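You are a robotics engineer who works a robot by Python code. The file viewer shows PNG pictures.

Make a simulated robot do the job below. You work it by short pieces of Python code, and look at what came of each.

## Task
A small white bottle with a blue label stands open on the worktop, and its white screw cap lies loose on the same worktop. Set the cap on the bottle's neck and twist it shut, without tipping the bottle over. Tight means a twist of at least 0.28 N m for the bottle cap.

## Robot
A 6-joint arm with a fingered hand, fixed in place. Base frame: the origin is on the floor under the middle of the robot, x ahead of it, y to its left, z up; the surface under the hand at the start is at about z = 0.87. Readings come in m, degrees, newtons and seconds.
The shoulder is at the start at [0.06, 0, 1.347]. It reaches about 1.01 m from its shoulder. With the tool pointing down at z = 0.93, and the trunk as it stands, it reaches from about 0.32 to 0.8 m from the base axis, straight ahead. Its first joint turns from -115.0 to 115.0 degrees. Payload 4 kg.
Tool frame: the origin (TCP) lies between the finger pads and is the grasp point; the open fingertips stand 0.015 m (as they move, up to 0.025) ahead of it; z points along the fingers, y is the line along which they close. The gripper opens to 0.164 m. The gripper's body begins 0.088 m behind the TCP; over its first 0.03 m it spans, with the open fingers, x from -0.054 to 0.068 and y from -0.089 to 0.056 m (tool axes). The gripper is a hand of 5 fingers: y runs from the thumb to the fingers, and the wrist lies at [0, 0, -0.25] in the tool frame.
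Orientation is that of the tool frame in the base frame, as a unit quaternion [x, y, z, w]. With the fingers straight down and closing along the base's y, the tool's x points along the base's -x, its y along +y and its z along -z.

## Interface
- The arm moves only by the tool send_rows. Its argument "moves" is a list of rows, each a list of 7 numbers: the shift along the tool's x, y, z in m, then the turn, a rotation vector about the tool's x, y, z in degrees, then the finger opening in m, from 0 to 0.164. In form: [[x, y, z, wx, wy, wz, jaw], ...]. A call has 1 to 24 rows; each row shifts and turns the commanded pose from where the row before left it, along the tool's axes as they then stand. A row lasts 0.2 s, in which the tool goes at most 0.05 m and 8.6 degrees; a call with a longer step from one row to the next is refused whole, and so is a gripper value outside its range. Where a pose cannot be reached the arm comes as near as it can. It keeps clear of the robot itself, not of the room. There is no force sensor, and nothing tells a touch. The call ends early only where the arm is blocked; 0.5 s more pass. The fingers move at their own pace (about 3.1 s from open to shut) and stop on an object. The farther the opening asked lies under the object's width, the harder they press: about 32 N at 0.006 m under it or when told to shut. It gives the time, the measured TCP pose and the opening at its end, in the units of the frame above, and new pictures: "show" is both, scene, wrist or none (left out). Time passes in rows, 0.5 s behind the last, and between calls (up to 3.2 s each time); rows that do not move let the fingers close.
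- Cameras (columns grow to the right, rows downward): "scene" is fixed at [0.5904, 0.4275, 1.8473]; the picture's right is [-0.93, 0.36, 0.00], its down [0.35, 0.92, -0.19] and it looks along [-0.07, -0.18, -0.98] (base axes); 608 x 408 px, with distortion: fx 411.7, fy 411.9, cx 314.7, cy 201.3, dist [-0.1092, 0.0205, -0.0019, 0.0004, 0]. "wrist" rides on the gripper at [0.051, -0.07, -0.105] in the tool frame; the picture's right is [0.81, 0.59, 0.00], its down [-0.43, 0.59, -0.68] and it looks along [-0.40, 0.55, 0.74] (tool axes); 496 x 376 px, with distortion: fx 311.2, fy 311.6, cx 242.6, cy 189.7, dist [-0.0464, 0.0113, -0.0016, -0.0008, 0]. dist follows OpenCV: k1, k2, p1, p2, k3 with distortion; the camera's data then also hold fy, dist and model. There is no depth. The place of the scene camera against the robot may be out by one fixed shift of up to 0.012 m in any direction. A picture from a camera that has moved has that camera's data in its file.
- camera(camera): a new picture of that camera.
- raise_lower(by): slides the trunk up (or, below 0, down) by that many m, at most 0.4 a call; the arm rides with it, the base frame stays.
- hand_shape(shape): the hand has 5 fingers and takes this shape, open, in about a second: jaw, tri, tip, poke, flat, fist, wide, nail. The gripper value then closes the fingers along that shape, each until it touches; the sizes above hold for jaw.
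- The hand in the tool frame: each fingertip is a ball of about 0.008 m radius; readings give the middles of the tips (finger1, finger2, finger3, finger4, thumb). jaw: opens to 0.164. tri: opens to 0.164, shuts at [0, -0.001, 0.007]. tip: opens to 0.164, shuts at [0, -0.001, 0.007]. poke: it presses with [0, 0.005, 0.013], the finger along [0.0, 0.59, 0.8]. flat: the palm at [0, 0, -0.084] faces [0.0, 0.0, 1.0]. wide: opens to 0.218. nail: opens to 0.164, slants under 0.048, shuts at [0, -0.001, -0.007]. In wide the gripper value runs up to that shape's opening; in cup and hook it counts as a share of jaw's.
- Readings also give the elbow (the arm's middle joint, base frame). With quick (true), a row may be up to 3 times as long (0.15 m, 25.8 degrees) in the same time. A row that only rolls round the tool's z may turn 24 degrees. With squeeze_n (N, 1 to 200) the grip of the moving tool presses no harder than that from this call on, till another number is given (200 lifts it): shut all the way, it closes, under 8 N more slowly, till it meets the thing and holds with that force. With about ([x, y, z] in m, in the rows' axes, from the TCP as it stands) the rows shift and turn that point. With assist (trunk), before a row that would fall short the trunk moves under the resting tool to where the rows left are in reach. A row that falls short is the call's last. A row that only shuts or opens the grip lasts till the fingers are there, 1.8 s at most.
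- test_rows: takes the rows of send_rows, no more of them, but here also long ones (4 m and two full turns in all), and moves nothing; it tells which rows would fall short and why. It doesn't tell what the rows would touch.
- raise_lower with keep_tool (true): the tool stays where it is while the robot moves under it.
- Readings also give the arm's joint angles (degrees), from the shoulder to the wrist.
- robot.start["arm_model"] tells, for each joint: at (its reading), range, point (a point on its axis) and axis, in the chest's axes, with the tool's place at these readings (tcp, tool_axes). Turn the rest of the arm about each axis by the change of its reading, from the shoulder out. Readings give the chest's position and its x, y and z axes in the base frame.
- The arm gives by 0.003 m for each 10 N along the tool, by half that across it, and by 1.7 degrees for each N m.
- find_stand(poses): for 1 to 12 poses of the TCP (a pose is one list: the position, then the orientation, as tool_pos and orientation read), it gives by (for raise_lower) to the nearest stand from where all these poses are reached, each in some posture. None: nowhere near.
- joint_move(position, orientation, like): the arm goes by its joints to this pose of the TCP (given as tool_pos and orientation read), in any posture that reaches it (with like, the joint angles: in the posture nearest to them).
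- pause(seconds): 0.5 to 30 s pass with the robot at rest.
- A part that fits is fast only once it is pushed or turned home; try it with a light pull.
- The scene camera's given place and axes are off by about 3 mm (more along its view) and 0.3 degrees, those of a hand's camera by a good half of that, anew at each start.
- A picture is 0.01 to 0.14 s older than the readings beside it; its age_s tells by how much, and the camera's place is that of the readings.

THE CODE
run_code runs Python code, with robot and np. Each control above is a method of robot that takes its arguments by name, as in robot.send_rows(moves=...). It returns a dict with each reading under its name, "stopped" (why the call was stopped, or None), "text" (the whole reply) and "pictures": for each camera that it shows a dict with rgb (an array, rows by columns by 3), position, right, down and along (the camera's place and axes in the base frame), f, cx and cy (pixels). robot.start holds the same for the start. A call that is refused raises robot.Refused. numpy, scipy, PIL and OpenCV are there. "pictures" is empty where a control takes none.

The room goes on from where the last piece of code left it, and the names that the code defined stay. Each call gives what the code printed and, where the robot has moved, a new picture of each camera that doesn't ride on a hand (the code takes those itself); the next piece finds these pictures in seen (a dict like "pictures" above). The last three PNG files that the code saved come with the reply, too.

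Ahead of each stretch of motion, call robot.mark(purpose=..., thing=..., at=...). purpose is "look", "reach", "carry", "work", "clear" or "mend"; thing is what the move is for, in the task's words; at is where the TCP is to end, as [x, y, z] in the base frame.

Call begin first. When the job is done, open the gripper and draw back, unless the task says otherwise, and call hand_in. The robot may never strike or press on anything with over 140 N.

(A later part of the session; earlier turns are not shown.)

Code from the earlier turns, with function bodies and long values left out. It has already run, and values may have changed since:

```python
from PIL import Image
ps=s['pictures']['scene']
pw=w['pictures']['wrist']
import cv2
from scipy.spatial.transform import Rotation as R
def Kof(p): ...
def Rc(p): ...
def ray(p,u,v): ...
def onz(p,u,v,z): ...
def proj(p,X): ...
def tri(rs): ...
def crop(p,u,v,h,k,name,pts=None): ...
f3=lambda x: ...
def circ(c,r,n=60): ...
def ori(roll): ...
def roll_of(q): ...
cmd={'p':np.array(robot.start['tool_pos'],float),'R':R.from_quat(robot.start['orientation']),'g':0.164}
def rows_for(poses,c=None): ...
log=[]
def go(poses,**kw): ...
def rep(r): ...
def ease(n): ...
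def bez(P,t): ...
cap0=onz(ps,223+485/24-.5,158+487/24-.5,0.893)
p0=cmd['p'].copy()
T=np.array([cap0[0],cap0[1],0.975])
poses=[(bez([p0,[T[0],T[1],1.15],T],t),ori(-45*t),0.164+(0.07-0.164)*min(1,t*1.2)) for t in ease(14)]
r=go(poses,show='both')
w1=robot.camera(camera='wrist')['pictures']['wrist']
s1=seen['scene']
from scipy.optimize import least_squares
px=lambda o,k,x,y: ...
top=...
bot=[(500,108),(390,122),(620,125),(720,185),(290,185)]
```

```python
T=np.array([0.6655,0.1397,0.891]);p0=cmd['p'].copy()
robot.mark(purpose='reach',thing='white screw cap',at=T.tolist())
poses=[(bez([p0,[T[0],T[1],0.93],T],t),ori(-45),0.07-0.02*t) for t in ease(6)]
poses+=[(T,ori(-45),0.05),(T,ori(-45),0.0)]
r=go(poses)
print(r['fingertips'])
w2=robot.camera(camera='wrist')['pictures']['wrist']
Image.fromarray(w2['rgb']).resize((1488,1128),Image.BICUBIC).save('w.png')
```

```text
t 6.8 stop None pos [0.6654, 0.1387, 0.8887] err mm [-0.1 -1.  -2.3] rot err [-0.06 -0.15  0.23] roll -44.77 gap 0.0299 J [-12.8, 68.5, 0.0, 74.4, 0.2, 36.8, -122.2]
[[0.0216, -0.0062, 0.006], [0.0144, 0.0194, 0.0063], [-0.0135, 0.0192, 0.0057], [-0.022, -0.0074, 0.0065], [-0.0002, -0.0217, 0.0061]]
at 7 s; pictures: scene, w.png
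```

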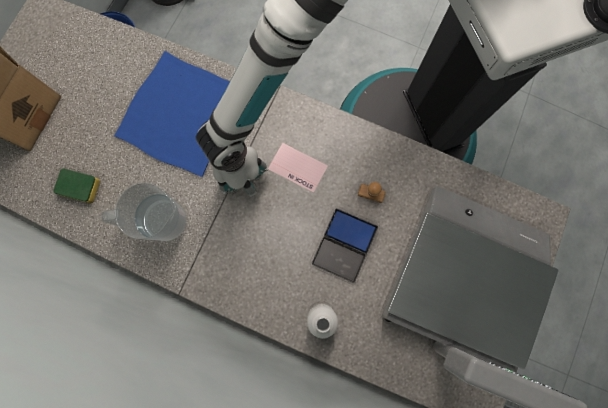

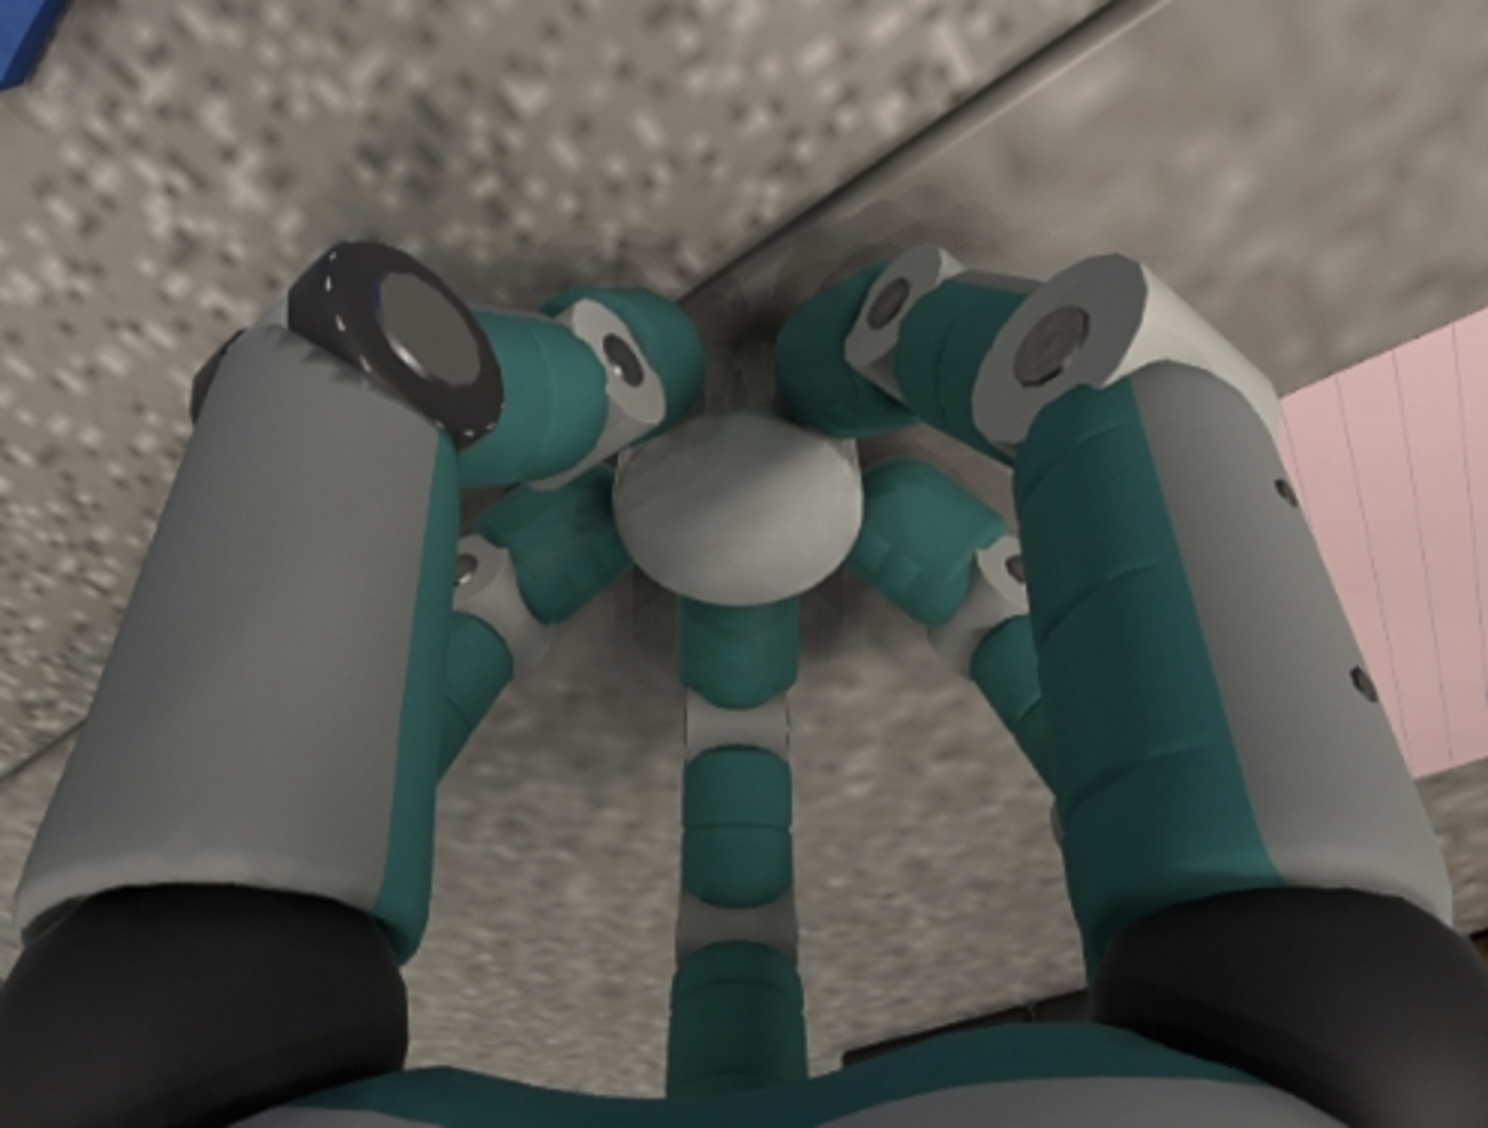

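```python
from scipy.ndimage import map_coordinates, gaussian_filter
def toolcam(p,r):
    Q=R.from_quat(r['orientation']); q=dict(p)
    q['position']=Q.inv().apply(np.array(p['position'])-r['tool_pos'])
    for k in ('right','down','along'): q[k]=Q.inv().apply(p[k])
    return q
print([ (np.round(toolcam(w,rr)['position'],4),np.round(toolcam(w,rr)['along'],4)) for w,rr in ((pw,robot.start),(w1,log[0]),(w2,log[1]))])
def edges(p,C,rad,angs,sign=-1,win=3.0,axes=None):
    g=gaussian_filter(p['rgb'].astype(float)[...,0],0.5); out=[]
    c=proj(p,C)[0]
    for a in angs:
        q=proj(p,np.array(C)+rad*np.array([np.cos(a),np.sin(a),0]))[0]
        q2=proj(p,np.array(C)+rad*np.array([np.cos(a+.01),np.sin(a+.01),0]))[0]
        t=q2-q; n=np.array([t[1],-t[0]]);n/=np.linalg.norm(n)
        if n@(q-c)<0:n=-n
        s_=np.arange(-win,win+.01,.1); v=map_coordinates(g,[q[1]+s_*n[1],q[0]+s_*n[0]],order=3)
        d=np.gradient(v)*sign; i=d.argmax(); out.append([*(q+s_[i]*n),d[i]*10])
    return np.array(out)
def fitc(p,E,z,c0):
    Q=np.array([onz(p,e[0],e[1],z) for e in E])
    f=least_squares(lambda a:np.hypot(Q[:,0]-a[0],Q[:,1]-a[1])-a[2],c0,loss='soft_l1',f_scale=.0002);return f.x,np.median(np.abs(f.fun))
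A=np.linspace(0,2*np.pi,72,endpoint=False)
E1=edges(w1,[0.6652,0.1403,0.890],0.0179,A);E2=edges(w2,[0.6654,0.1395,0.890],0.0179,A,win=6)
for z in (0.886,0.888,0.890,0.892,0.894):
    print(z,*[np.round(x,4) for x in fitc(w1,E1,z,[.665,.14,.018])],*[np.round(x,4) for x in fitc(w2,E2,z,[.665,.14,.018])])
crop(w2,246,160,60,8,'a.png',E2[:,:2])
```

```text
[(array([ 0.0495, -0.0692, -0.1044]), array([-0.397 ,  0.5506,  0.7344])), (array([ 0.0528, -0.0707, -0.1055]), array([-0.3995,  0.5475,  0.7353])), (array([ 0.0506, -0.0702, -0.1051]), array([-0.3984,  0.5461,  0.7369]))]
0.886 [0.6651 0.142  0.0183] 0.0001 [0.6643 0.1403 0.0184] 0.0001
0.888 [0.6652 0.1411 0.0181] 0.0001 [0.6646 0.1386 0.0181] 0.0001
0.89 [0.6653 0.1402 0.0179] 0.0001 [0.6648 0.137  0.0177] 0.0001
0.892 [0.6655 0.1393 0.0177] 0.0001 [0.6651 0.1354 0.0174] 0.0001
0.894 [0.6656 0.1384 0.0175] 0.0001 [0.6654 0.1338 0.017 ] 0.0001
a.png origin 186 100 k 8
at 7 s; pictures: a.png
```

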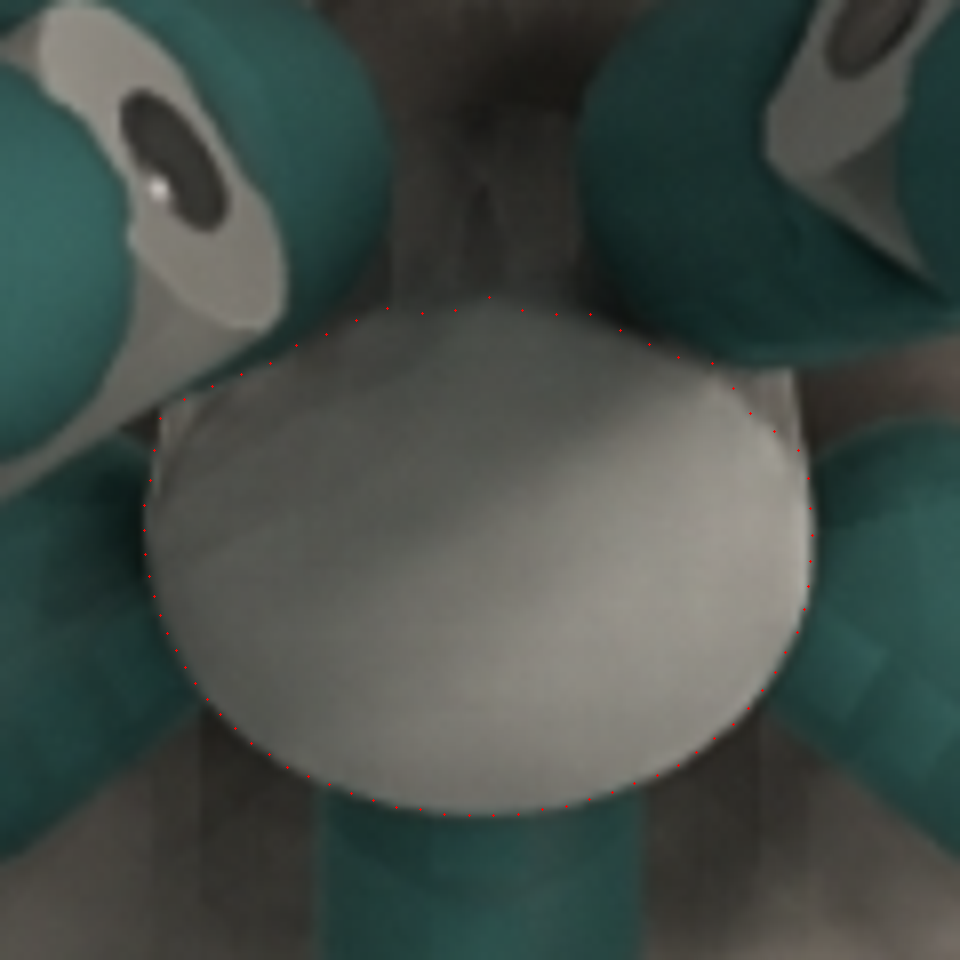

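```python
T=np.array([0.6064,0.5115,1.122]);p0=cmd['p'].copy()
ts=ease(18)
poses=[(bez([p0,[p0[0],p0[1],1.05],[0.63,0.36,1.15],T],t),ori(-45-70*(3*t*t-2*t**3)),0.0) for t in ts]
rw=np.array(rows_for(poses));print(np.linalg.norm(rw[:,:3],axis=1).max(),np.abs(rw[:,5]).max())
tt=robot.test_rows(moves=rw.tolist())['text'];print(tt)
if tt.startswith('every row'):
    robot.mark(purpose='carry',thing='white screw cap',at=[0.6064,0.5115,1.03])
    r=go(poses);print(r['fingertips'],r['chest position'])
    w3=robot.camera(camera='wrist')['pictures']['wrist']
    Image.fromarray(w3['rgb']).resize((1488,1128),Image.BICUBIC).save('w.png')
```

```text
0.04009606696225026 8.066545068517794
every row is in reach
fingertips at the last pose, as now bent (base frame): [[0.62, 0.494, 1.117], [0.595, 0.491, 1.117], [0.583, 0.515, 1.117], [0.603, 0.533, 1.117], [0.626, 0.52, 1.117]]
t 10.9 stop None pos [0.6046, 0.5106, 1.1236] err mm [-1.8 -0.9  1.6] rot err [-0.29  0.18  0.25] roll -114.75 gap 0.0312 J [-43.1, 68.3, 0.0, 36.5, 0.0, 75.2, -161.7]
[[0.0216, -0.0062, 0.006], [0.0133, 0.0185, 0.0053], [-0.0139, 0.0189, 0.0071], [-0.0204, -0.0067, 0.006], [-0.0002, -0.0213, 0.0045]] [0.0031, 0.0045, 1.3466]
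at 11 s; pictures: scene, w.png
```

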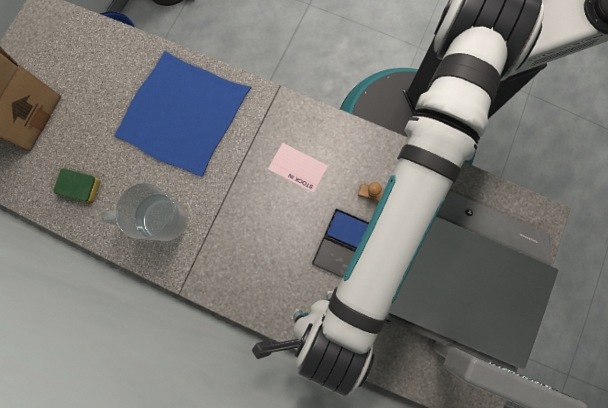

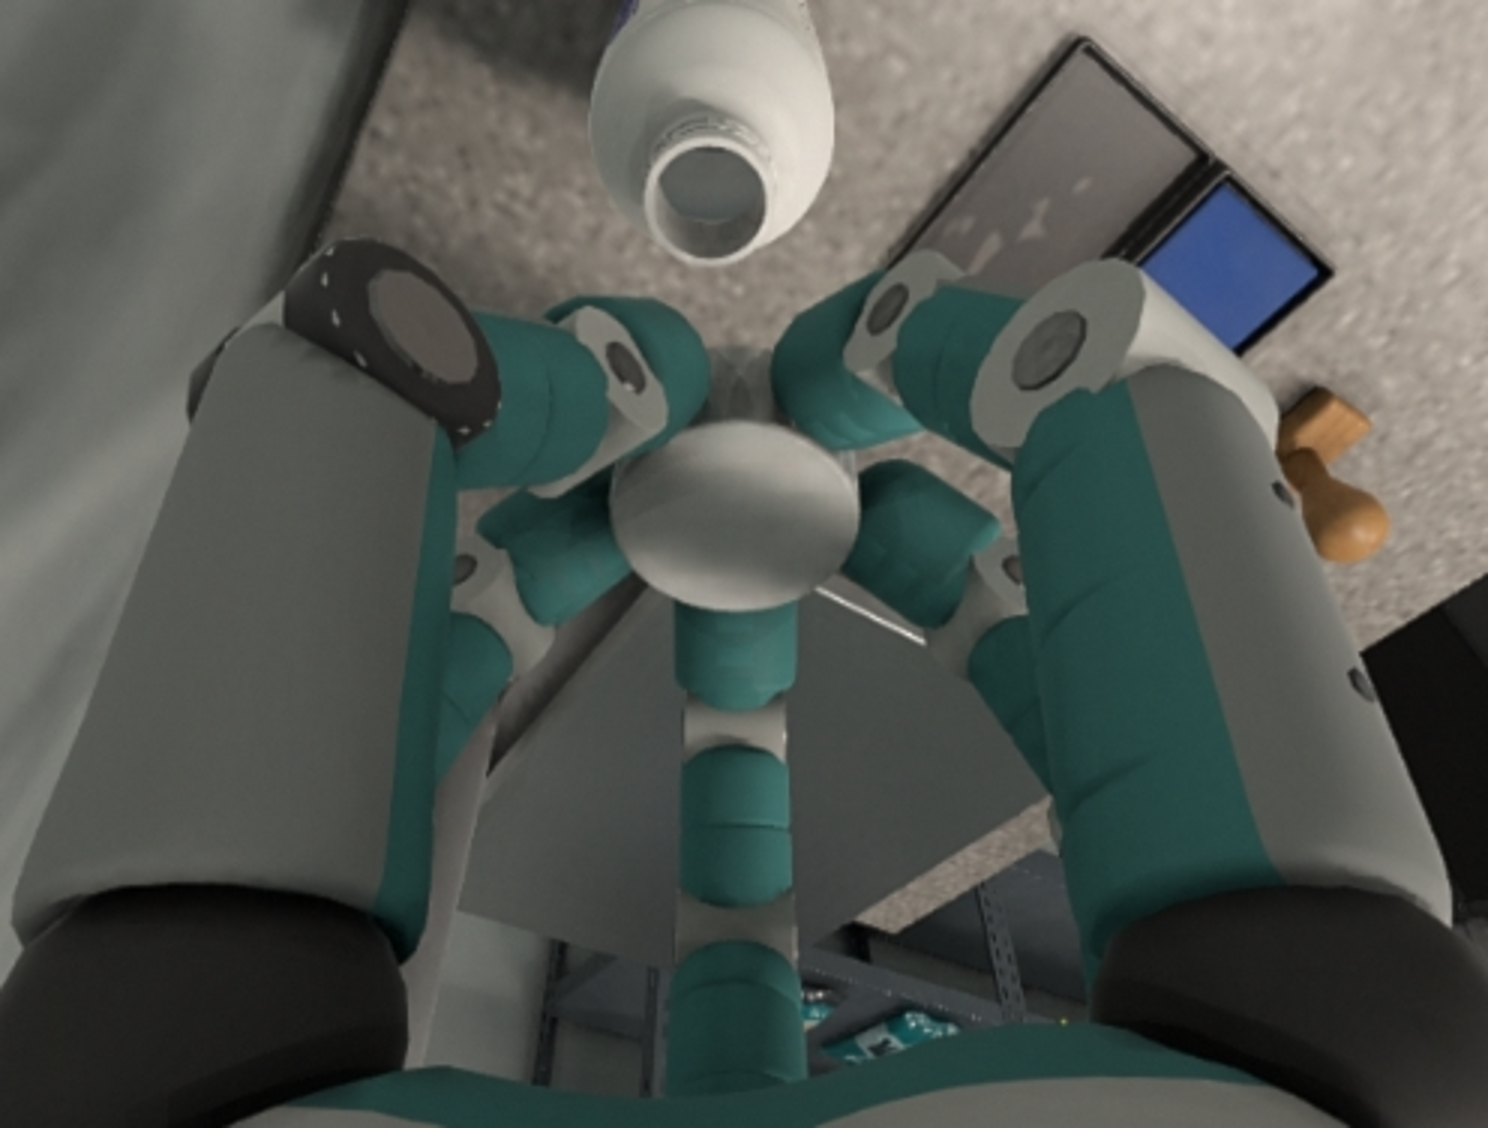

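```python
print(np.round(toolcam(w3,r)['position'],4),np.round(toolcam(w3,r)['along'],4))
c=onz(w3,f3(707),f3(198),1.02);print(c)
E3=edges(w3,c,0.0122,A,sign=1,win=3)
E0=edges(pw,onz(pw,217+523/10-.5,110+797/10-.5,1.02),0.0122,A,sign=1,win=2)
Es=edges(ps,onz(ps,297+520/20-.5,296+563/20-.5,1.02),0.012,A,sign=1,win=2)
for z in (1.012,1.016,1.02,1.024,1.028):
    print(z,*[np.round(fitc(p,E,z,[.606,.511,.012])[0],4) for p,E in ((w3,E3),(pw,E0),(ps,Es))])
crop(w3,237,48,48,10,'a.png',E3[:,:2])
Cc=np.array(r['tool_pos'])
E4=edges(w3,Cc,0.018,A,win=6)
crop(w3,246,160,60,8,'b.png',E4[:,:2])
for dz in (-.002,0,.002): print(dz,fitc(w3,E4,Cc[2]+dz,[.606,.511,.018]))
```

```text
[ 0.0513 -0.0691 -0.1047] [-0.3987  0.5468  0.7362]
[0.61203755 0.51304089 1.02      ]
1.012 [0.6076 0.5135 0.0131] [0.6129 0.5241 0.0125] [0.6071 0.5132 0.0119]
1.016 [0.6091 0.5131 0.0129] [0.6112 0.5208 0.0124] [0.607  0.5128 0.0118]
1.02 [0.6106 0.5128 0.0126] [0.6094 0.5176 0.0122] [0.607  0.5123 0.0118]
1.024 [0.6121 0.5124 0.0124] [0.6076 0.5143 0.0121] [0.6069 0.5119 0.0117]
1.028 [0.6136 0.512  0.0122] [0.6058 0.5111 0.0119] [0.6068 0.5115 0.0117]
a.png origin 189 0 k 10
b.png origin 186 100 k 8
-0.002 (array([0.60150905, 0.50940002, 0.01819253]), np.float64(0.00012576968015648275))
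0 (array([0.60315599, 0.50910179, 0.01785112]), np.float64(0.00012361686880013947))
0.002 (array([0.60480292, 0.50880357, 0.01750971]), np.float64(0.00012146244299542953))
at 11 s; pictures: a.png, b.png
```

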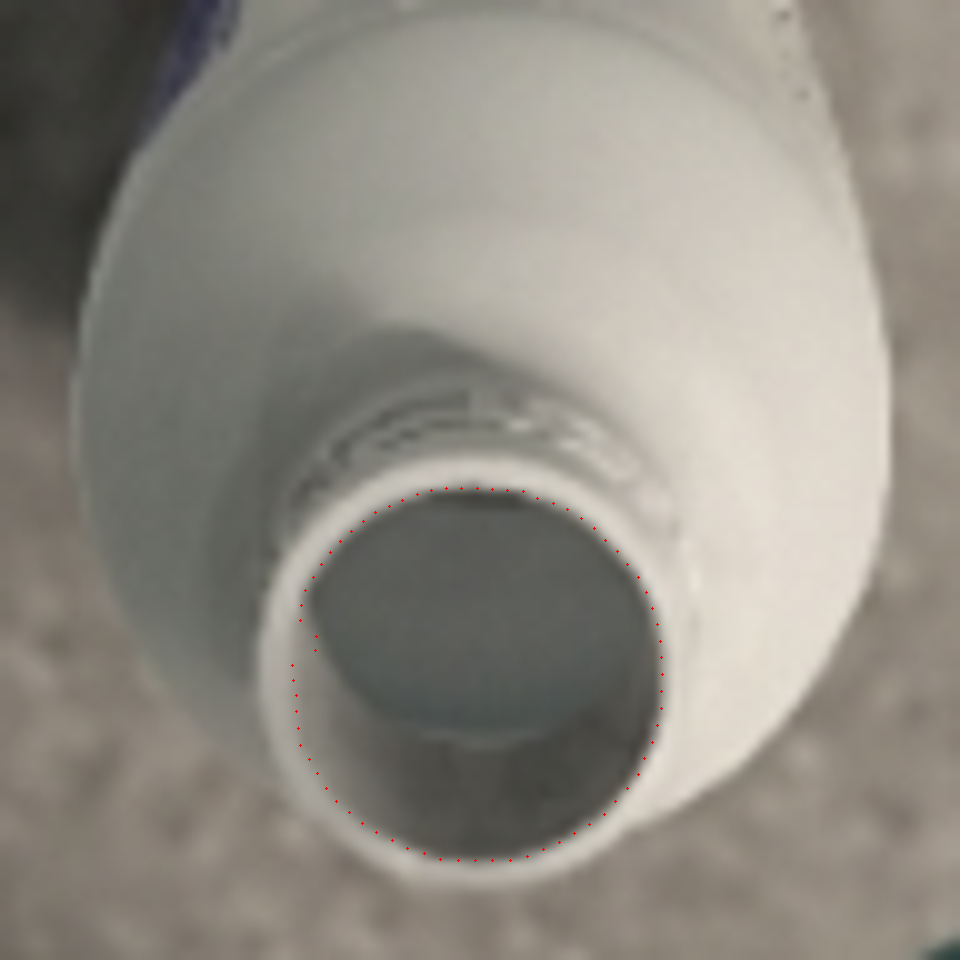

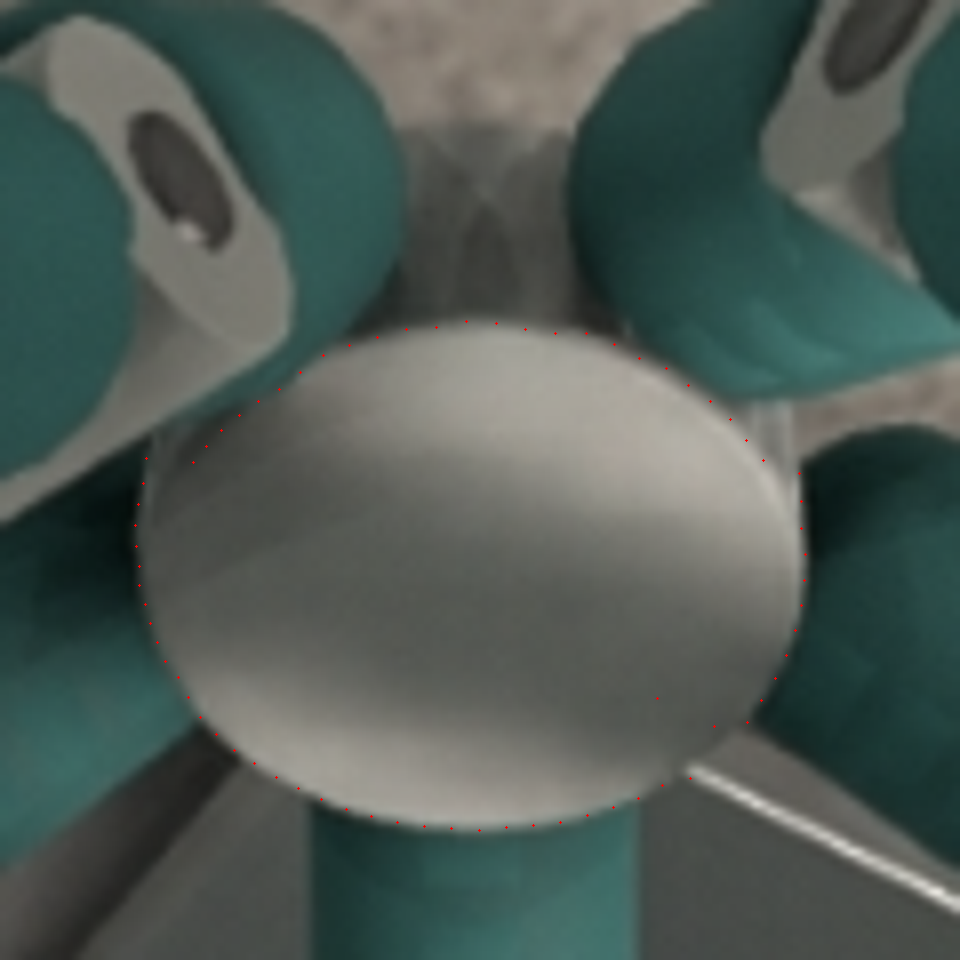

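```python
ZT=0.870
def avgpic(cam,n=4):
    P=[robot.camera(camera=cam)['pictures'][cam] for _ in range(n)]
    q=dict(P[0]); q['rgb']=np.mean([p['rgb'].astype(float) for p in P],0).round().astype(np.uint8); return q
w3=avgpic('wrist')
def projf(p,X):
    c=(X-p['position'])@Rc(p); x=c[...,0]/c[...,2]; y=c[...,1]/c[...,2]; k1,k2,p1,p2,k3=p['dist']; r2=x*x+y*y
    d=1+k1*r2+k2*r2*r2; xd=x*d+2*p1*x*y+p2*(r2+2*x*x); yd=y*d+p1*(r2+2*y*y)+2*p2*x*y
    u=p['f']*xd+p['cx']; v=p['fy']*yd+p['cy']; bad=(c[...,2]<=0)|(r2>1.5)
    return np.where(bad,-9,u),np.where(bad,-9,v)
X0,Y0,RES=0.35,-0.05,0.001
gx,gy=np.meshgrid(X0+RES*np.arange(600),Y0+RES*np.arange(800))
def ortho(p,z=ZT):
    u,v=projf(p,np.stack([gx,gy,np.full_like(gx,z)],-1))
    return cv2.remap(p['rgb'],u.astype(np.float32),v.astype(np.float32),cv2.INTER_CUBIC)
Image.fromarray(np.hstack([ortho(pw),ortho(w3),ortho(s1)])).save('a.png')
Image.fromarray(np.hstack([ortho(w1),ortho(w2),ortho(ps)])).save('b.png')
```

```text
at 11 s; pictures: a.png, b.png
```

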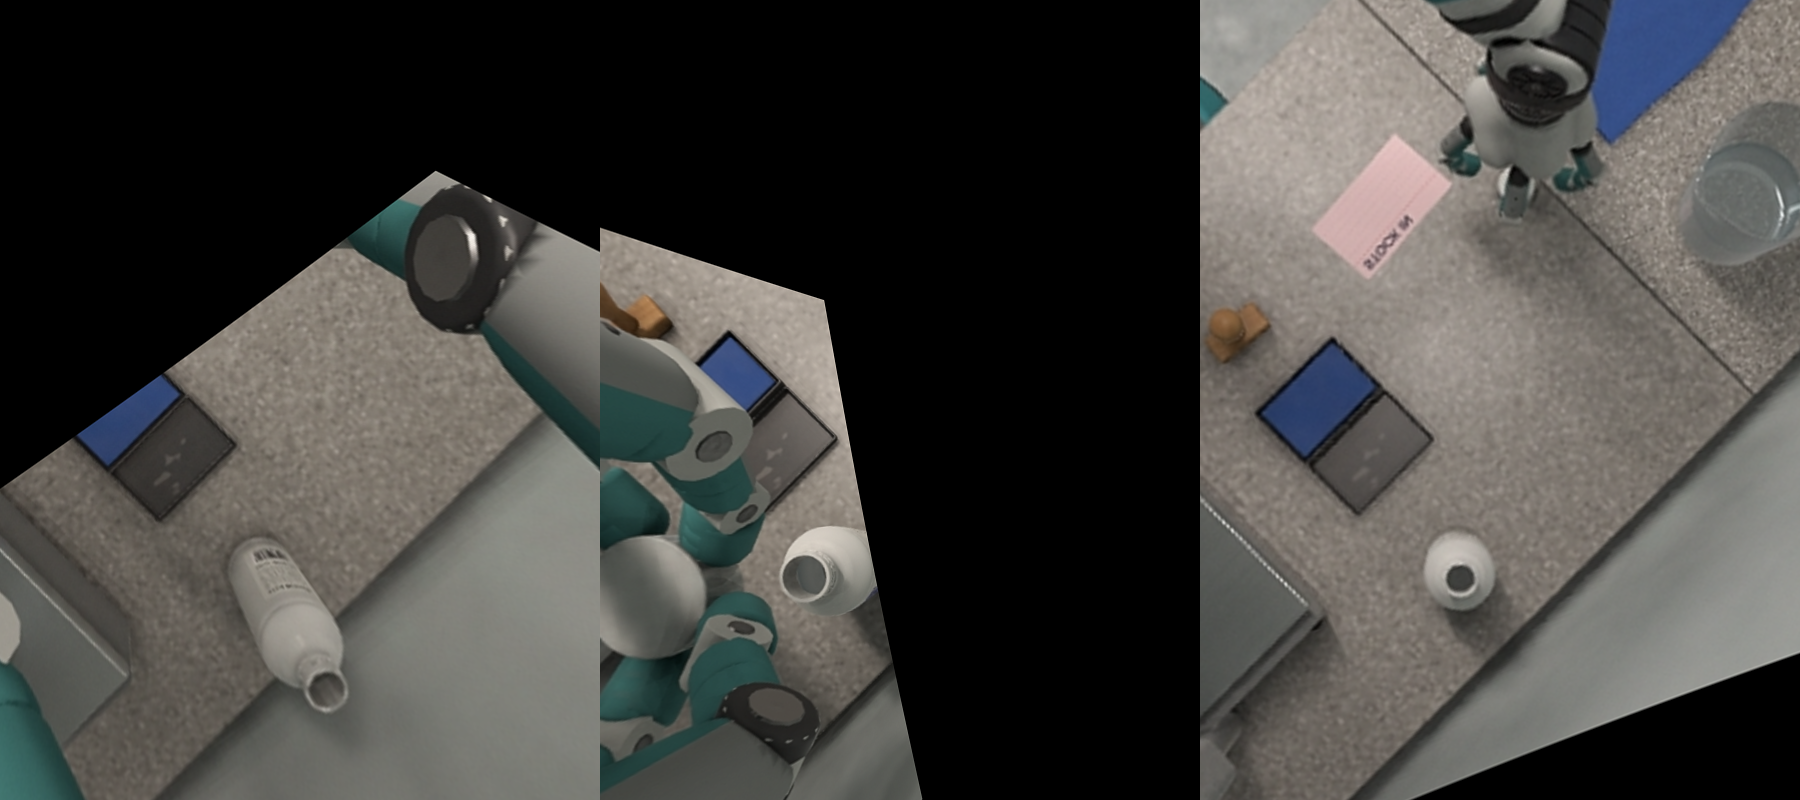

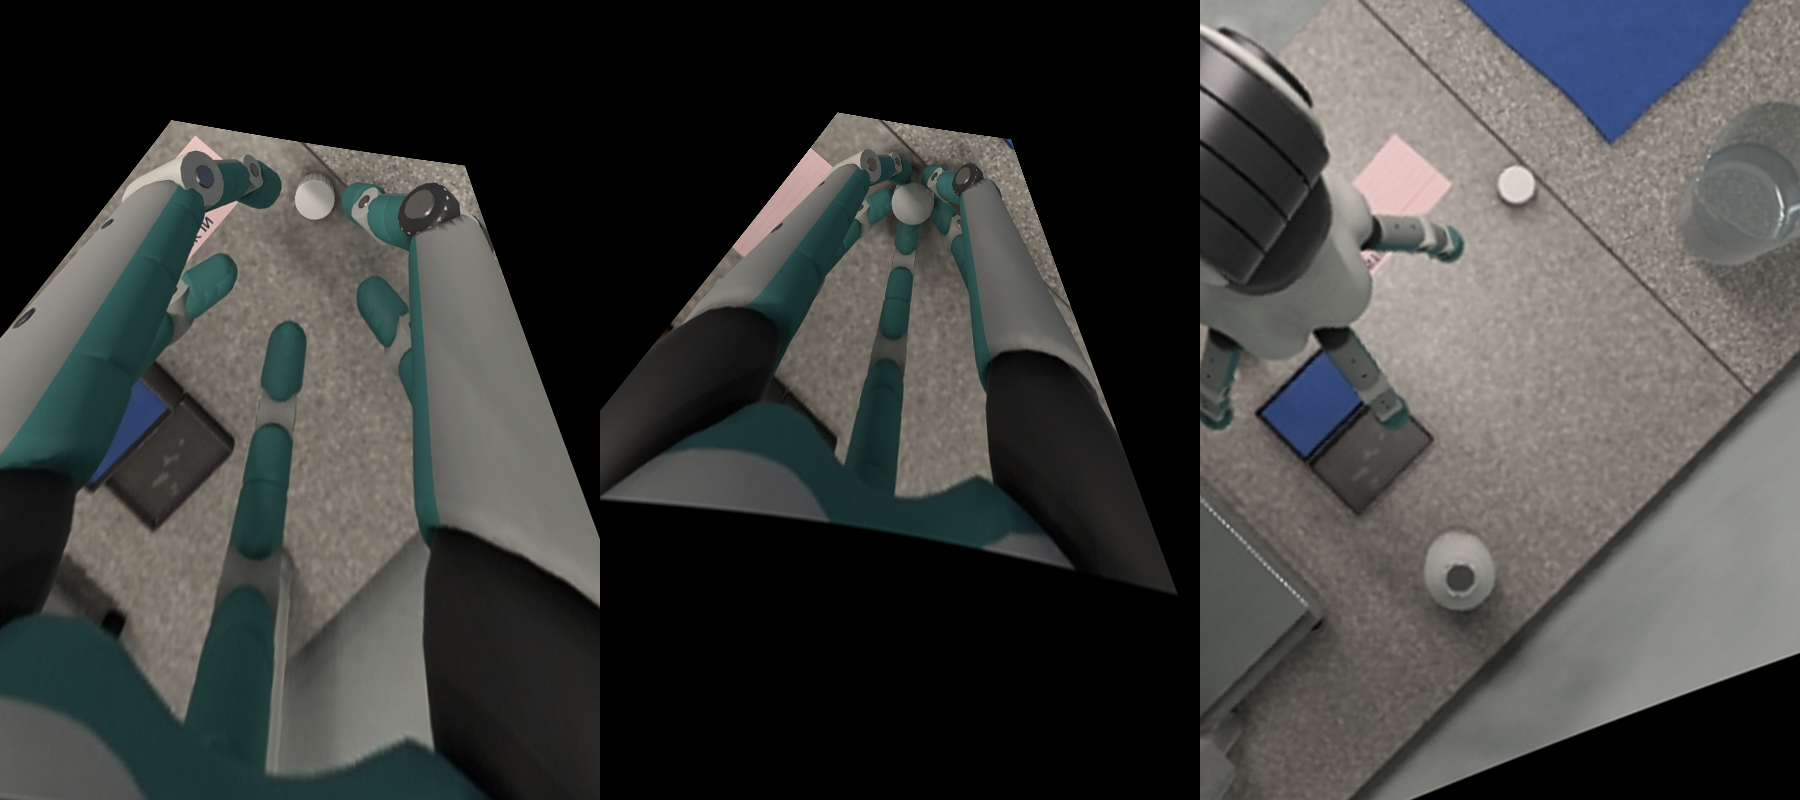

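```python
def hp(o):
    g=o.astype(np.float32).mean(2); return (gaussian_filter(g,1.0)/(gaussian_filter(g,5)+1)-1).astype(np.float32)
def tmask(p,polys):
    m=np.zeros(p['rgb'].shape[:2],np.uint8)
    for q in polys: cv2.fillPoly(m,[np.round(np.array(q)).astype(np.int32)],255)
    return m
def omask(p,m):
    q=dict(p);q['rgb']=m; return ortho(q)>200
t3=lambda L:[np.array(q)/3 for q in L]
masks={
 'pw':tmask(pw,t3([[(270,5),(700,5),(685,230),(915,265),(985,5),(1150,5),(1015,350),(1060,440),(1190,465),(1175,555),(875,515),(860,360),(790,340),(730,380),(725,500),(305,448),(255,310),(295,250)]])),
 'w3':tmask(w3,t3([[(430,3),(600,3),(575,120),(630,240),(700,280),(790,250),(850,130),(825,3),(1484,3),(1484,560),(1400,560),(1390,410),(1320,370),(1270,350),(1350,270),(1090,20),(1060,25),(880,255),(760,330),(720,330),(650,280),(500,290),(410,235),(335,225)]])),
 'w1':tmask(w1,t3([[(5,5),(1484,5),(1484,300),(1370,180),(1345,50),(1160,140),(1070,100),(870,200),(860,300),(1020,350),(1110,550),(1010,480),(930,520),(940,620),(1050,700),(1080,730),(810,830),(800,640),(740,615),(670,660),(665,940),(410,880),(395,770),(440,670),(545,560),(490,480),(370,520),(355,410),(600,310),(620,250),(640,330),(720,360),(815,310),(815,190),(760,130),(680,135),(620,190),(540,145),(330,170),(180,95),(80,170),(5,230)]])),
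 'w2':tmask(w2,t3([[(100,5),(1484,5),(1484,290),(1290,380),(1150,240),(930,230),(770,310),(710,310),(640,275),(480,295),(360,225),(180,370),(5,800),(5,120)],[(450,800),(560,640),(665,640),(660,1050),(420,1050)],[(815,640),(930,650),(1040,820),(1070,970),(820,1030)]])),
}
ms=tmask(s1,[[(290,100),(425,165),(375,320),(420,370),(400,395),(190,285),(215,215),(262,195),(275,130)]])
for q in ([(308,266),(335,203),(384,225),(360,286)],[(353,178),(390,178),(390,208),(353,208)]): cv2.fillPoly(ms,[np.array(q)],0)
cv2.circle(ms,(322,320),22,0,-1); masks['s1']=ms
mp=tmask(ps,[[(255,110),(300,120),(265,185),(300,215),(300,270),(190,285),(200,190)]]);cv2.circle(mp,(243,179),11,0,-1);masks['ps']=mp
views={'pw':pw,'w1':w1,'w2':w2,'w3':w3,'s1':s1,'ps':ps}
def match(va,vb,ma,mb,h=13,sr=9,step=10,th=0.6):
    a,b=hp(ortho(va)),hp(ortho(vb)); M_=omask(va,ma)&omask(vb,mb)
    M_=cv2.erode(M_.astype(np.uint8),np.ones((2*h+1,2*h+1),np.uint8)); out=[]
    for j in range(30,770,step):
        for i in range(30,570,step):
            if not M_[j,i]: continue
            c=cv2.matchTemplate(b[j-h-sr:j+h+sr+1,i-h-sr:i+h+sr+1],a[j-h:j+h+1,i-h:i+h+1],cv2.TM_CCOEFF_NORMED)
            y,x=np.unravel_index(c.argmax(),c.shape)
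            if c[y,x]<th or min(x,y)==0 or max(x,y)==2*sr: continue
            dx=x-sr+.5*(c[y,x-1]-c[y,x+1])/(c[y,x-1]-2*c[y,x]+c[y,x+1]); dy=y-sr+.5*(c[y-1,x]-c[y+1,x])/(c[y-1,x]-2*c[y,x]+c[y+1,x])
            Pa=np.array([gx[j,i],gy[j,i],ZT]);Pb=Pa+[dx*RES,dy*RES,0]
            out.append([*proj(va,Pa)[0],*proj(vb,Pb)[0],dx,dy,c[y,x]])
    return np.array(out)
pairs=[('pw','w3'),('pw','w1'),('pw','s1'),('w3','s1'),('w1','s1'),('w1','ps'),('w2','w1'),('w2','ps'),('w2','pw')]
MT={}
for a,b in pairs:
    m=match(views[a],views[b],masks[a],masks[b],h=10,step=8); MT[a,b]=m
    print(a,b,len(m),np.round(np.median(m[:,4:],0),2) if len(m) else '',np.round(m[:,4:6].std(0),2) if len(m) else '')
```

```text
pw w3 51 [ 3.47 -3.72  0.96] [0.3  0.18]
pw w1 276 [ 0.92 -4.21  0.98] [0.24 0.3 ]
pw s1 1021 [-0.68 -3.77  0.97] [0.32 0.23]
w3 s1 162 [-4.23 -0.31  0.95] [0.25 0.3 ]
w1 s1 387 [-1.38  0.14  0.96] [0.34 0.65]
w1 ps 216 [-1.11 -0.26  0.95] [0.33 0.41]
w2 w1 160 [-1.51  1.51  0.97] [0.48 0.72]
w2 ps 120 [-2.63  1.08  0.95] [0.5  1.29]
w2 pw 132 [-2.25  5.73  0.97] [0.39 0.77]
at 11 s; pictures: none, as the robot has not moved
```

```python
def adj(p,dt,dr,mount=np.zeros(6)):
    q=dict(p); C=Rc(p)
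    pos=np.array(p['position'],float)+C@mount[:3]+dt
    C2=R.from_rotvec(dr).as_matrix()@C@R.from_rotvec(mount[3:]).as_matrix()
    q['position']=pos;q['right'],q['down'],q['along']=C2.T; return q
def und(p,uv): 
    n=cv2.undistortPoints(np.array(uv,float).reshape(-1,1,2),Kof(p),np.array(p['dist'],float))[:,0]; return np.c_[n,np.ones(len(n))]
def onzv(p,N,z):
    d=N@Rc(p).T; return p['position']+d*((z-p['position'][2])/d[:,2:3])
wn=['pw','w1','w2','w3']
NM={k:(und(views[k[0]],m[:,0:2]),und(views[k[1]],m[:,2:4])) for k,m in MT.items()}
Eg={'w3':und(w3,E3[E3[:,2]>8][:,:2]),'pw':und(pw,E0[:,:2]),'ps':und(ps,Es[:,:2])}
def unpack(x):
    V={}
    for i,n in enumerate(wn): V[n]=adj(views[n],x[12+6*i:15+6*i],x[15+6*i:18+6*i],x[:6])
    for n in ('s1','ps'): V[n]=adj(views[n],x[6:9],x[9:12])
    return V
def resid(x,usem=True):
    V=unpack(x); zt=x[36]; out=[]
    for (a,b),(na,nb) in NM.items():
        d=(onzv(V[a],na,zt)-onzv(V[b],nb,zt))[:,:2]/0.0003; out.append(d.ravel()*min(1,np.sqrt(40/len(na))))
    out+= [x[:3]/.0015,x[3:6]/np.radians(.18),x[6:9]/.007,x[9:12]/np.radians(.3)]
    for i in range(4): out+=[x[12+6*i:15+6*i]/.001,x[15+6*i:18+6*i]/np.radians(.1)]
    out.append([(zt-.87)/.004])
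    for i,n in enumerate(('w3','pw','ps')):
        Q=onzv(V[n],Eg[n],x[39]); out.append((np.hypot(Q[:,0]-x[37],Q[:,1]-x[38])-x[40+i])/(.0005,.001,.0015)[i])
    return np.concatenate(out)
x0=np.zeros(43);x0[36]=.87;x0[37:]=[.608,.513,1.02,.012,.012,.012]
f=least_squares(resid,x0,x_scale=1e-3,loss='soft_l1');x=f.x;V=unpack(x)
print('cost',f.cost,len(f.fun));print('mount',np.round(x[:3]*1e3,2),np.round(np.degrees(x[3:6]),2));print('scene',np.round(x[6:9]*1e3,2),np.round(np.degrees(x[9:12]),2))
for i,n in enumerate(wn):print(n,np.round(x[12+6*i:15+6*i]*1e3,2),np.round(np.degrees(x[15+6*i:18+6*i]),2))
print('table',x[36],'mouth',np.round(x[37:],4))
for (a,b),(na,nb) in NM.items(): d=(onzv(V[a],na,x[36])-onzv(V[b],nb,x[36]))[:,:2]*1e3;print(a,b,np.round(d.mean(0),2),np.round(d.std(0),2))
for z in (1.018,1.02,1.022,1.024): print(z,*[np.round(fitc(V[n],E,z,[.606,.511,.012])[0],4) for n,E in (('w3',E3),('pw',E0),('ps',Es))])
for z in (0.888,0.89,0.892):
    print('cap',z,np.round(fitc(V['w1'],E1,z,[.665,.14,.018])[0],4),np.round(fitc(V['w2'],E2,z,[.665,.14,.018])[0],4),np.round(onz(V['ps'],223+485/24-.5,158+487/24-.5,z),4),
      np.round(np.mean([least_squares(lambda zz:np.hypot(*(onz(V['w1'],*px((198,40),12,*t),zz[0])[:2]-fitc(V['w1'],E1,z,[.665,.14,.018])[0][:2]))-fitc(V['w1'],E1,z,[.665,.14,.018])[0][2],[z-.02]).x for t in bot[:1]]),4))
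for z in (1.120,1.122,1.124,1.126): print('held',z,np.round(fitc(V['w3'],E4,z,[.606,.511,.018])[0],4))
```

```text
cost 93.63534226928513 5303
mount [-1.08  0.35  0.19] [-0.07 -0.08 -0.06]
scene [ 5.65 -1.25 -0.82] [ 0.21  0.14 -0.16]
pw [ 0.02 -0.87 -0.  ] [-0.03  0.03 -0.11]
w1 [ 0.53  1.   -0.19] [-0.04 -0.02  0.09]
w2 [-0.71 -0.02  0.19] [0.08 0.02 0.1 ]
w3 [ 0.   -0.    0.05] [ 0.04  0.03 -0.09]
table 0.8695918328978406 mouth [0.6108 0.5144 1.022  0.0125 0.0121 0.0117]
pw w3 [ 0.06 -0.  ] [0.24 0.13]
pw w1 [ 0. -0.] [0.14 0.1 ]
pw s1 [-0.01 -0.02] [0.12 0.12]
w3 s1 [ 0.02 -0.  ] [0.15 0.15]
w1 s1 [ 0.01 -0.01] [0.13 0.16]
w1 ps [-0.03  0.02] [0.19 0.15]
w2 w1 [-0.01  0.01] [0.13 0.11]
w2 ps [ 0.01 -0.  ] [0.15 0.21]
w2 pw [ 0.01 -0.02] [0.08 0.1 ]
1.018 [0.6093 0.5148 0.0128] [0.6126 0.5177 0.0123] [0.6108 0.5142 0.0118]
1.02 [0.6101 0.5146 0.0127] [0.6117 0.5161 0.0122] [0.6108 0.514  0.0118]
1.022 [0.6108 0.5144 0.0125] [0.6108 0.5145 0.0121] [0.6108 0.5138 0.0117]
1.024 [0.6116 0.5142 0.0124] [0.6099 0.5129 0.0121] [0.6107 0.5136 0.0117]
cap 0.888 [0.667  0.1427 0.0181] [0.6648 0.1399 0.0182] [0.6673 0.1422 0.888 ] 0.8688
cap 0.89 [0.6671 0.1418 0.0179] [0.6651 0.1382 0.0178] [0.6671 0.1428 0.89  ] 0.871
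cap 0.892 [0.6672 0.1409 0.0177] [0.6653 0.1366 0.0175] [0.667  0.1433 0.892 ] 0.8732
held 1.12 [0.5996 0.5113 0.0185]
held 1.122 [0.6013 0.511  0.0182]
held 1.124 [0.603  0.5107 0.0179]
held 1.126 [0.6046 0.5103 0.0175]
at 11 s; pictures: none, as the robot has not moved
```

```python
MOUTH=x[37:40].copy(); ZTab=x[36]; mount=x[:6].copy(); Vref=V
capw=np.array([0.6023,0.5108,1.1232])
Qm=R.from_quat(r['orientation'])
print('cap in tool via camera',Qm.inv().apply(capw-V['w3']['position'])+[0.051,-0.07,-0.105])
p0=cmd['p'].copy();T=np.array([p0[0]+0.0080,p0[1]+0.0036,1.047])
poses=[(bez([p0,[T[0],T[1],1.08],T],t),ori(-115),0.0) for t in ease(6)]
r=go(poses);print(r['fingertips'])
w4=avgpic('wrist')
Image.fromarray(w4['rgb']).resize((1488,1128),Image.BICUBIC).save('w.png')
```

```text
cap in tool via camera [-0.0003378   0.00146823  0.00024265]
t 13.3 stop None pos [0.614, 0.5136, 1.0492] err mm [-0.4 -1.5  2.2] rot err [-0.16 -0.04  0.25] roll -114.75 gap 0.0312 J [-42.8, 78.4, 0.0, 28.2, 0.1, 73.3, -162.0]
[[0.021, -0.0058, 0.0061], [0.0133, 0.0185, 0.0053], [-0.0131, 0.0193, 0.0061], [-0.0206, -0.0059, 0.0058], [-0.0002, -0.0213, 0.0045]]
at 13 s; pictures: scene, w.png
```

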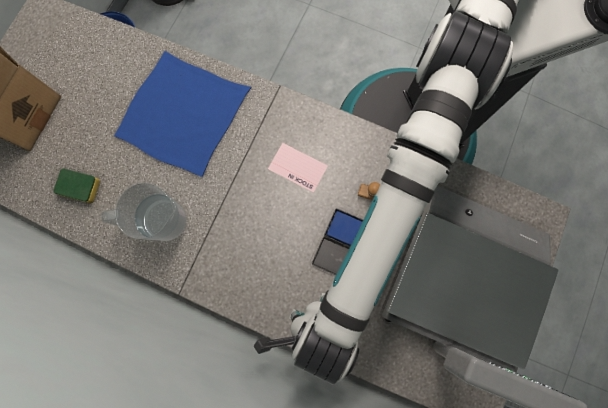

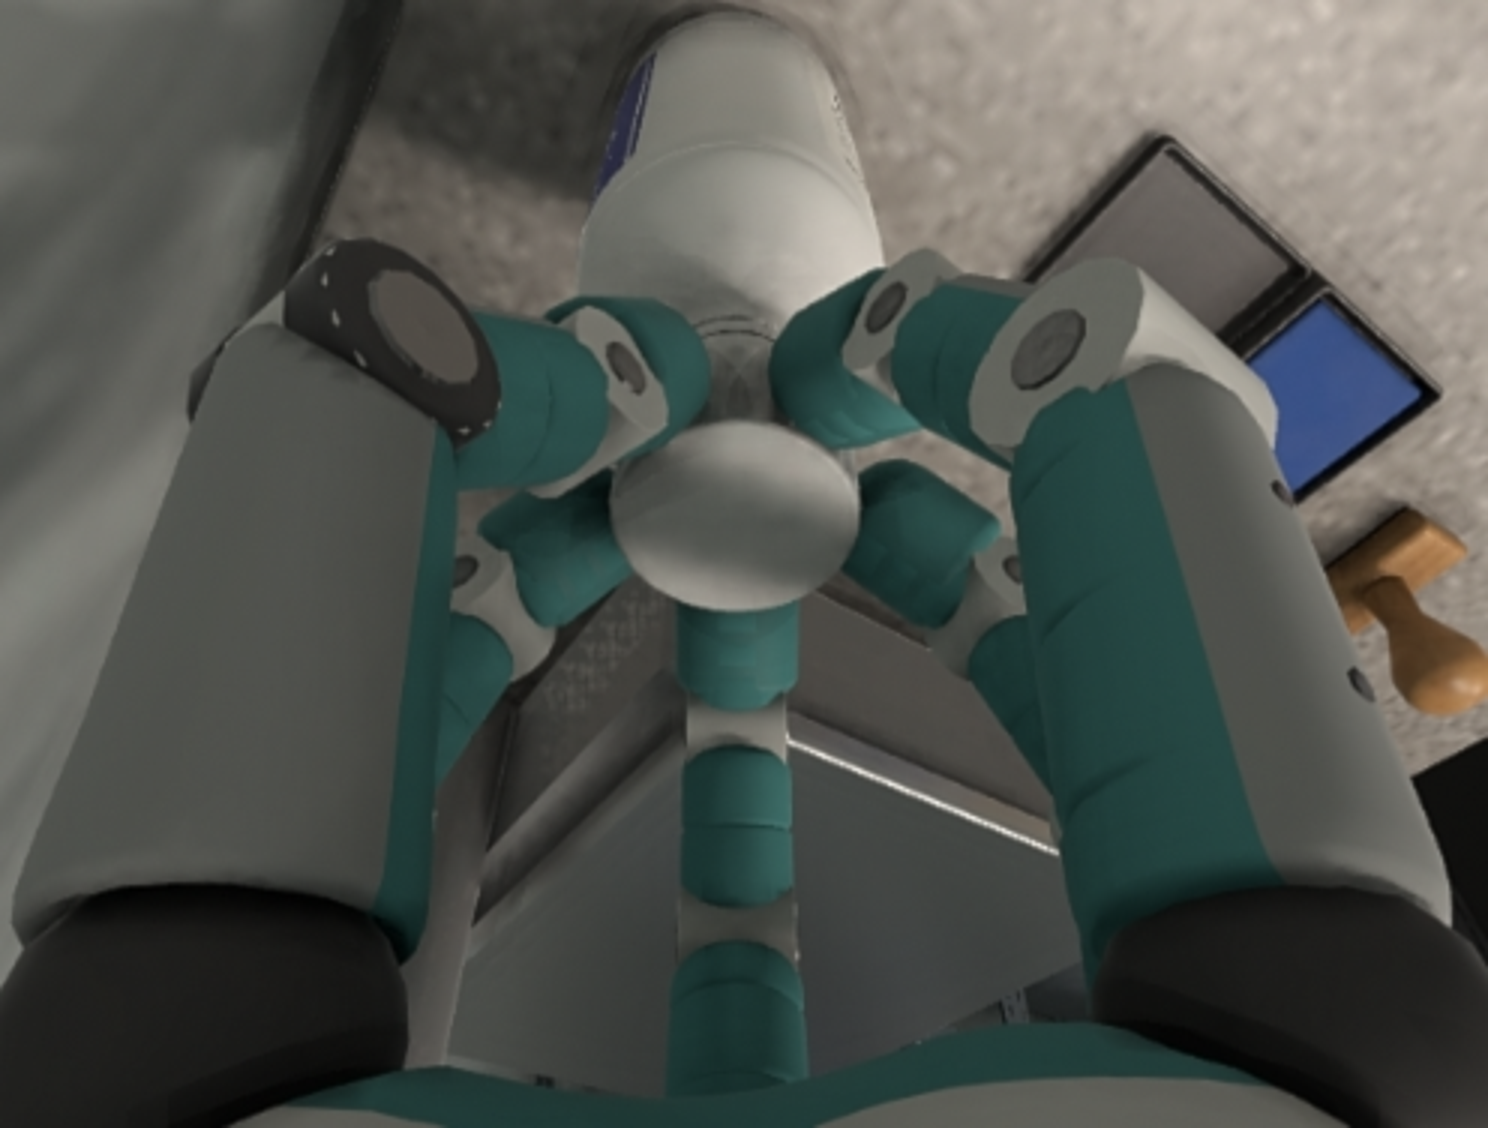

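```python
handfree=t3([[(3,3),(1484,3),(1484,900),(1470,900),(1290,400),(1150,245),(920,235),(770,310),(710,320),(640,280),(490,295),(360,222),(270,280),(170,380),(3,800)]])
def tablemask(p):
    m=tmask(p,handfree)
    g=np.zeros(gx.shape,np.uint8)
    pts=np.vstack([proj(p,circ([MOUTH[0],MOUTH[1],z],0.037)) for z in (0.87,0.92,1.0)])
    cv2.fillConvexPoly(m,cv2.convexHull(pts.round().astype(np.int32)),0); return m
refs=[(Vref['s1'],masks['s1']),(Vref['pw'],masks['pw']),(Vref['w3'],masks['w3'])]
def locate(p,verbose=True):
    q=adj(p,np.zeros(3),np.zeros(3),mount); q0=q
    m=tablemask(q); N=[];Pw=[]
    for vr,mr in refs:
        mm=match(q,vr,m,mr,h=9,step=6,th=0.75)
        if len(mm)==0: continue
        N.append(und(q,mm[:,:2])); Pw.append(onzv(vr,und(vr,mm[:,2:4]),ZTab))
    N=np.vstack(N);Pw=np.vstack(Pw)
    def rs(y):
        d=(onzv(adj(q0,y[:3],y[3:]),N,ZTab)-Pw)[:,:2].ravel()/.0002*min(1,np.sqrt(60/len(N)))
        return np.r_[d,y[:3]/.0012,y[3:]/np.radians(.12)]
    f=least_squares(rs,np.zeros(6),x_scale=1e-3,loss='soft_l1'); q=adj(q0,f.x[:3],f.x[3:])
    if verbose: print('n',len(N),'corr',np.round(f.x[:3]*1e3,2),np.round(np.degrees(f.x[3:]),2),'res mm',np.round(np.median(np.abs((onzv(q,N,ZTab)-Pw)[:,:2]))*1e3,2),'cam',np.round(q['position'],4))
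    return q
def capfit(q,guess,rad=0.018):
    E=edges(q,guess,rad,A,win=6); E=E[E[:,2]>3]; N=und(q,E[:,:2])
    def rs(y):
        Q=onzv(q,N,y[2]); return (np.hypot(Q[:,0]-y[0],Q[:,1]-y[1])-rad)/.0002
    f=least_squares(rs,guess,loss='cauchy',x_scale=1e-3); return f.x,E
q4=locate(w4)
c4,E=capfit(q4,np.array(r['tool_pos'])+[-.002,0,0]);print('cap top',np.round(c4,4),'minus mouth mm',np.round((c4-MOUTH)*1e3,1))
print('w3 cap',np.round(capfit(Vref['w3'],capw)[0],4))
P=np.vstack([circ(MOUTH,0.0147),circ([MOUTH[0],MOUTH[1],0.872],0.030),circ([MOUTH[0],MOUTH[1],0.975],0.032),circ(c4,.018),circ(c4-[0,0,.0192],.018)])
crop(q4,244,105,105,5,'a.png',proj(q4,P))
crop(q4,245,115,30,16,'b.png')
```

```text
n 284 corr [1.   0.86 1.13] [ 0.02  0.1  -0.01] res mm 0.09 cam [0.6987 0.4977 1.1536]
cap top [0.6119 0.5138 1.0485] minus mouth mm [ 1.  -0.6 26.5]
w3 cap [0.6022 0.5108 1.1231]
a.png origin 139 0 k 5
b.png origin 215 85 k 16
at 13 s; pictures: a.png, b.png
```

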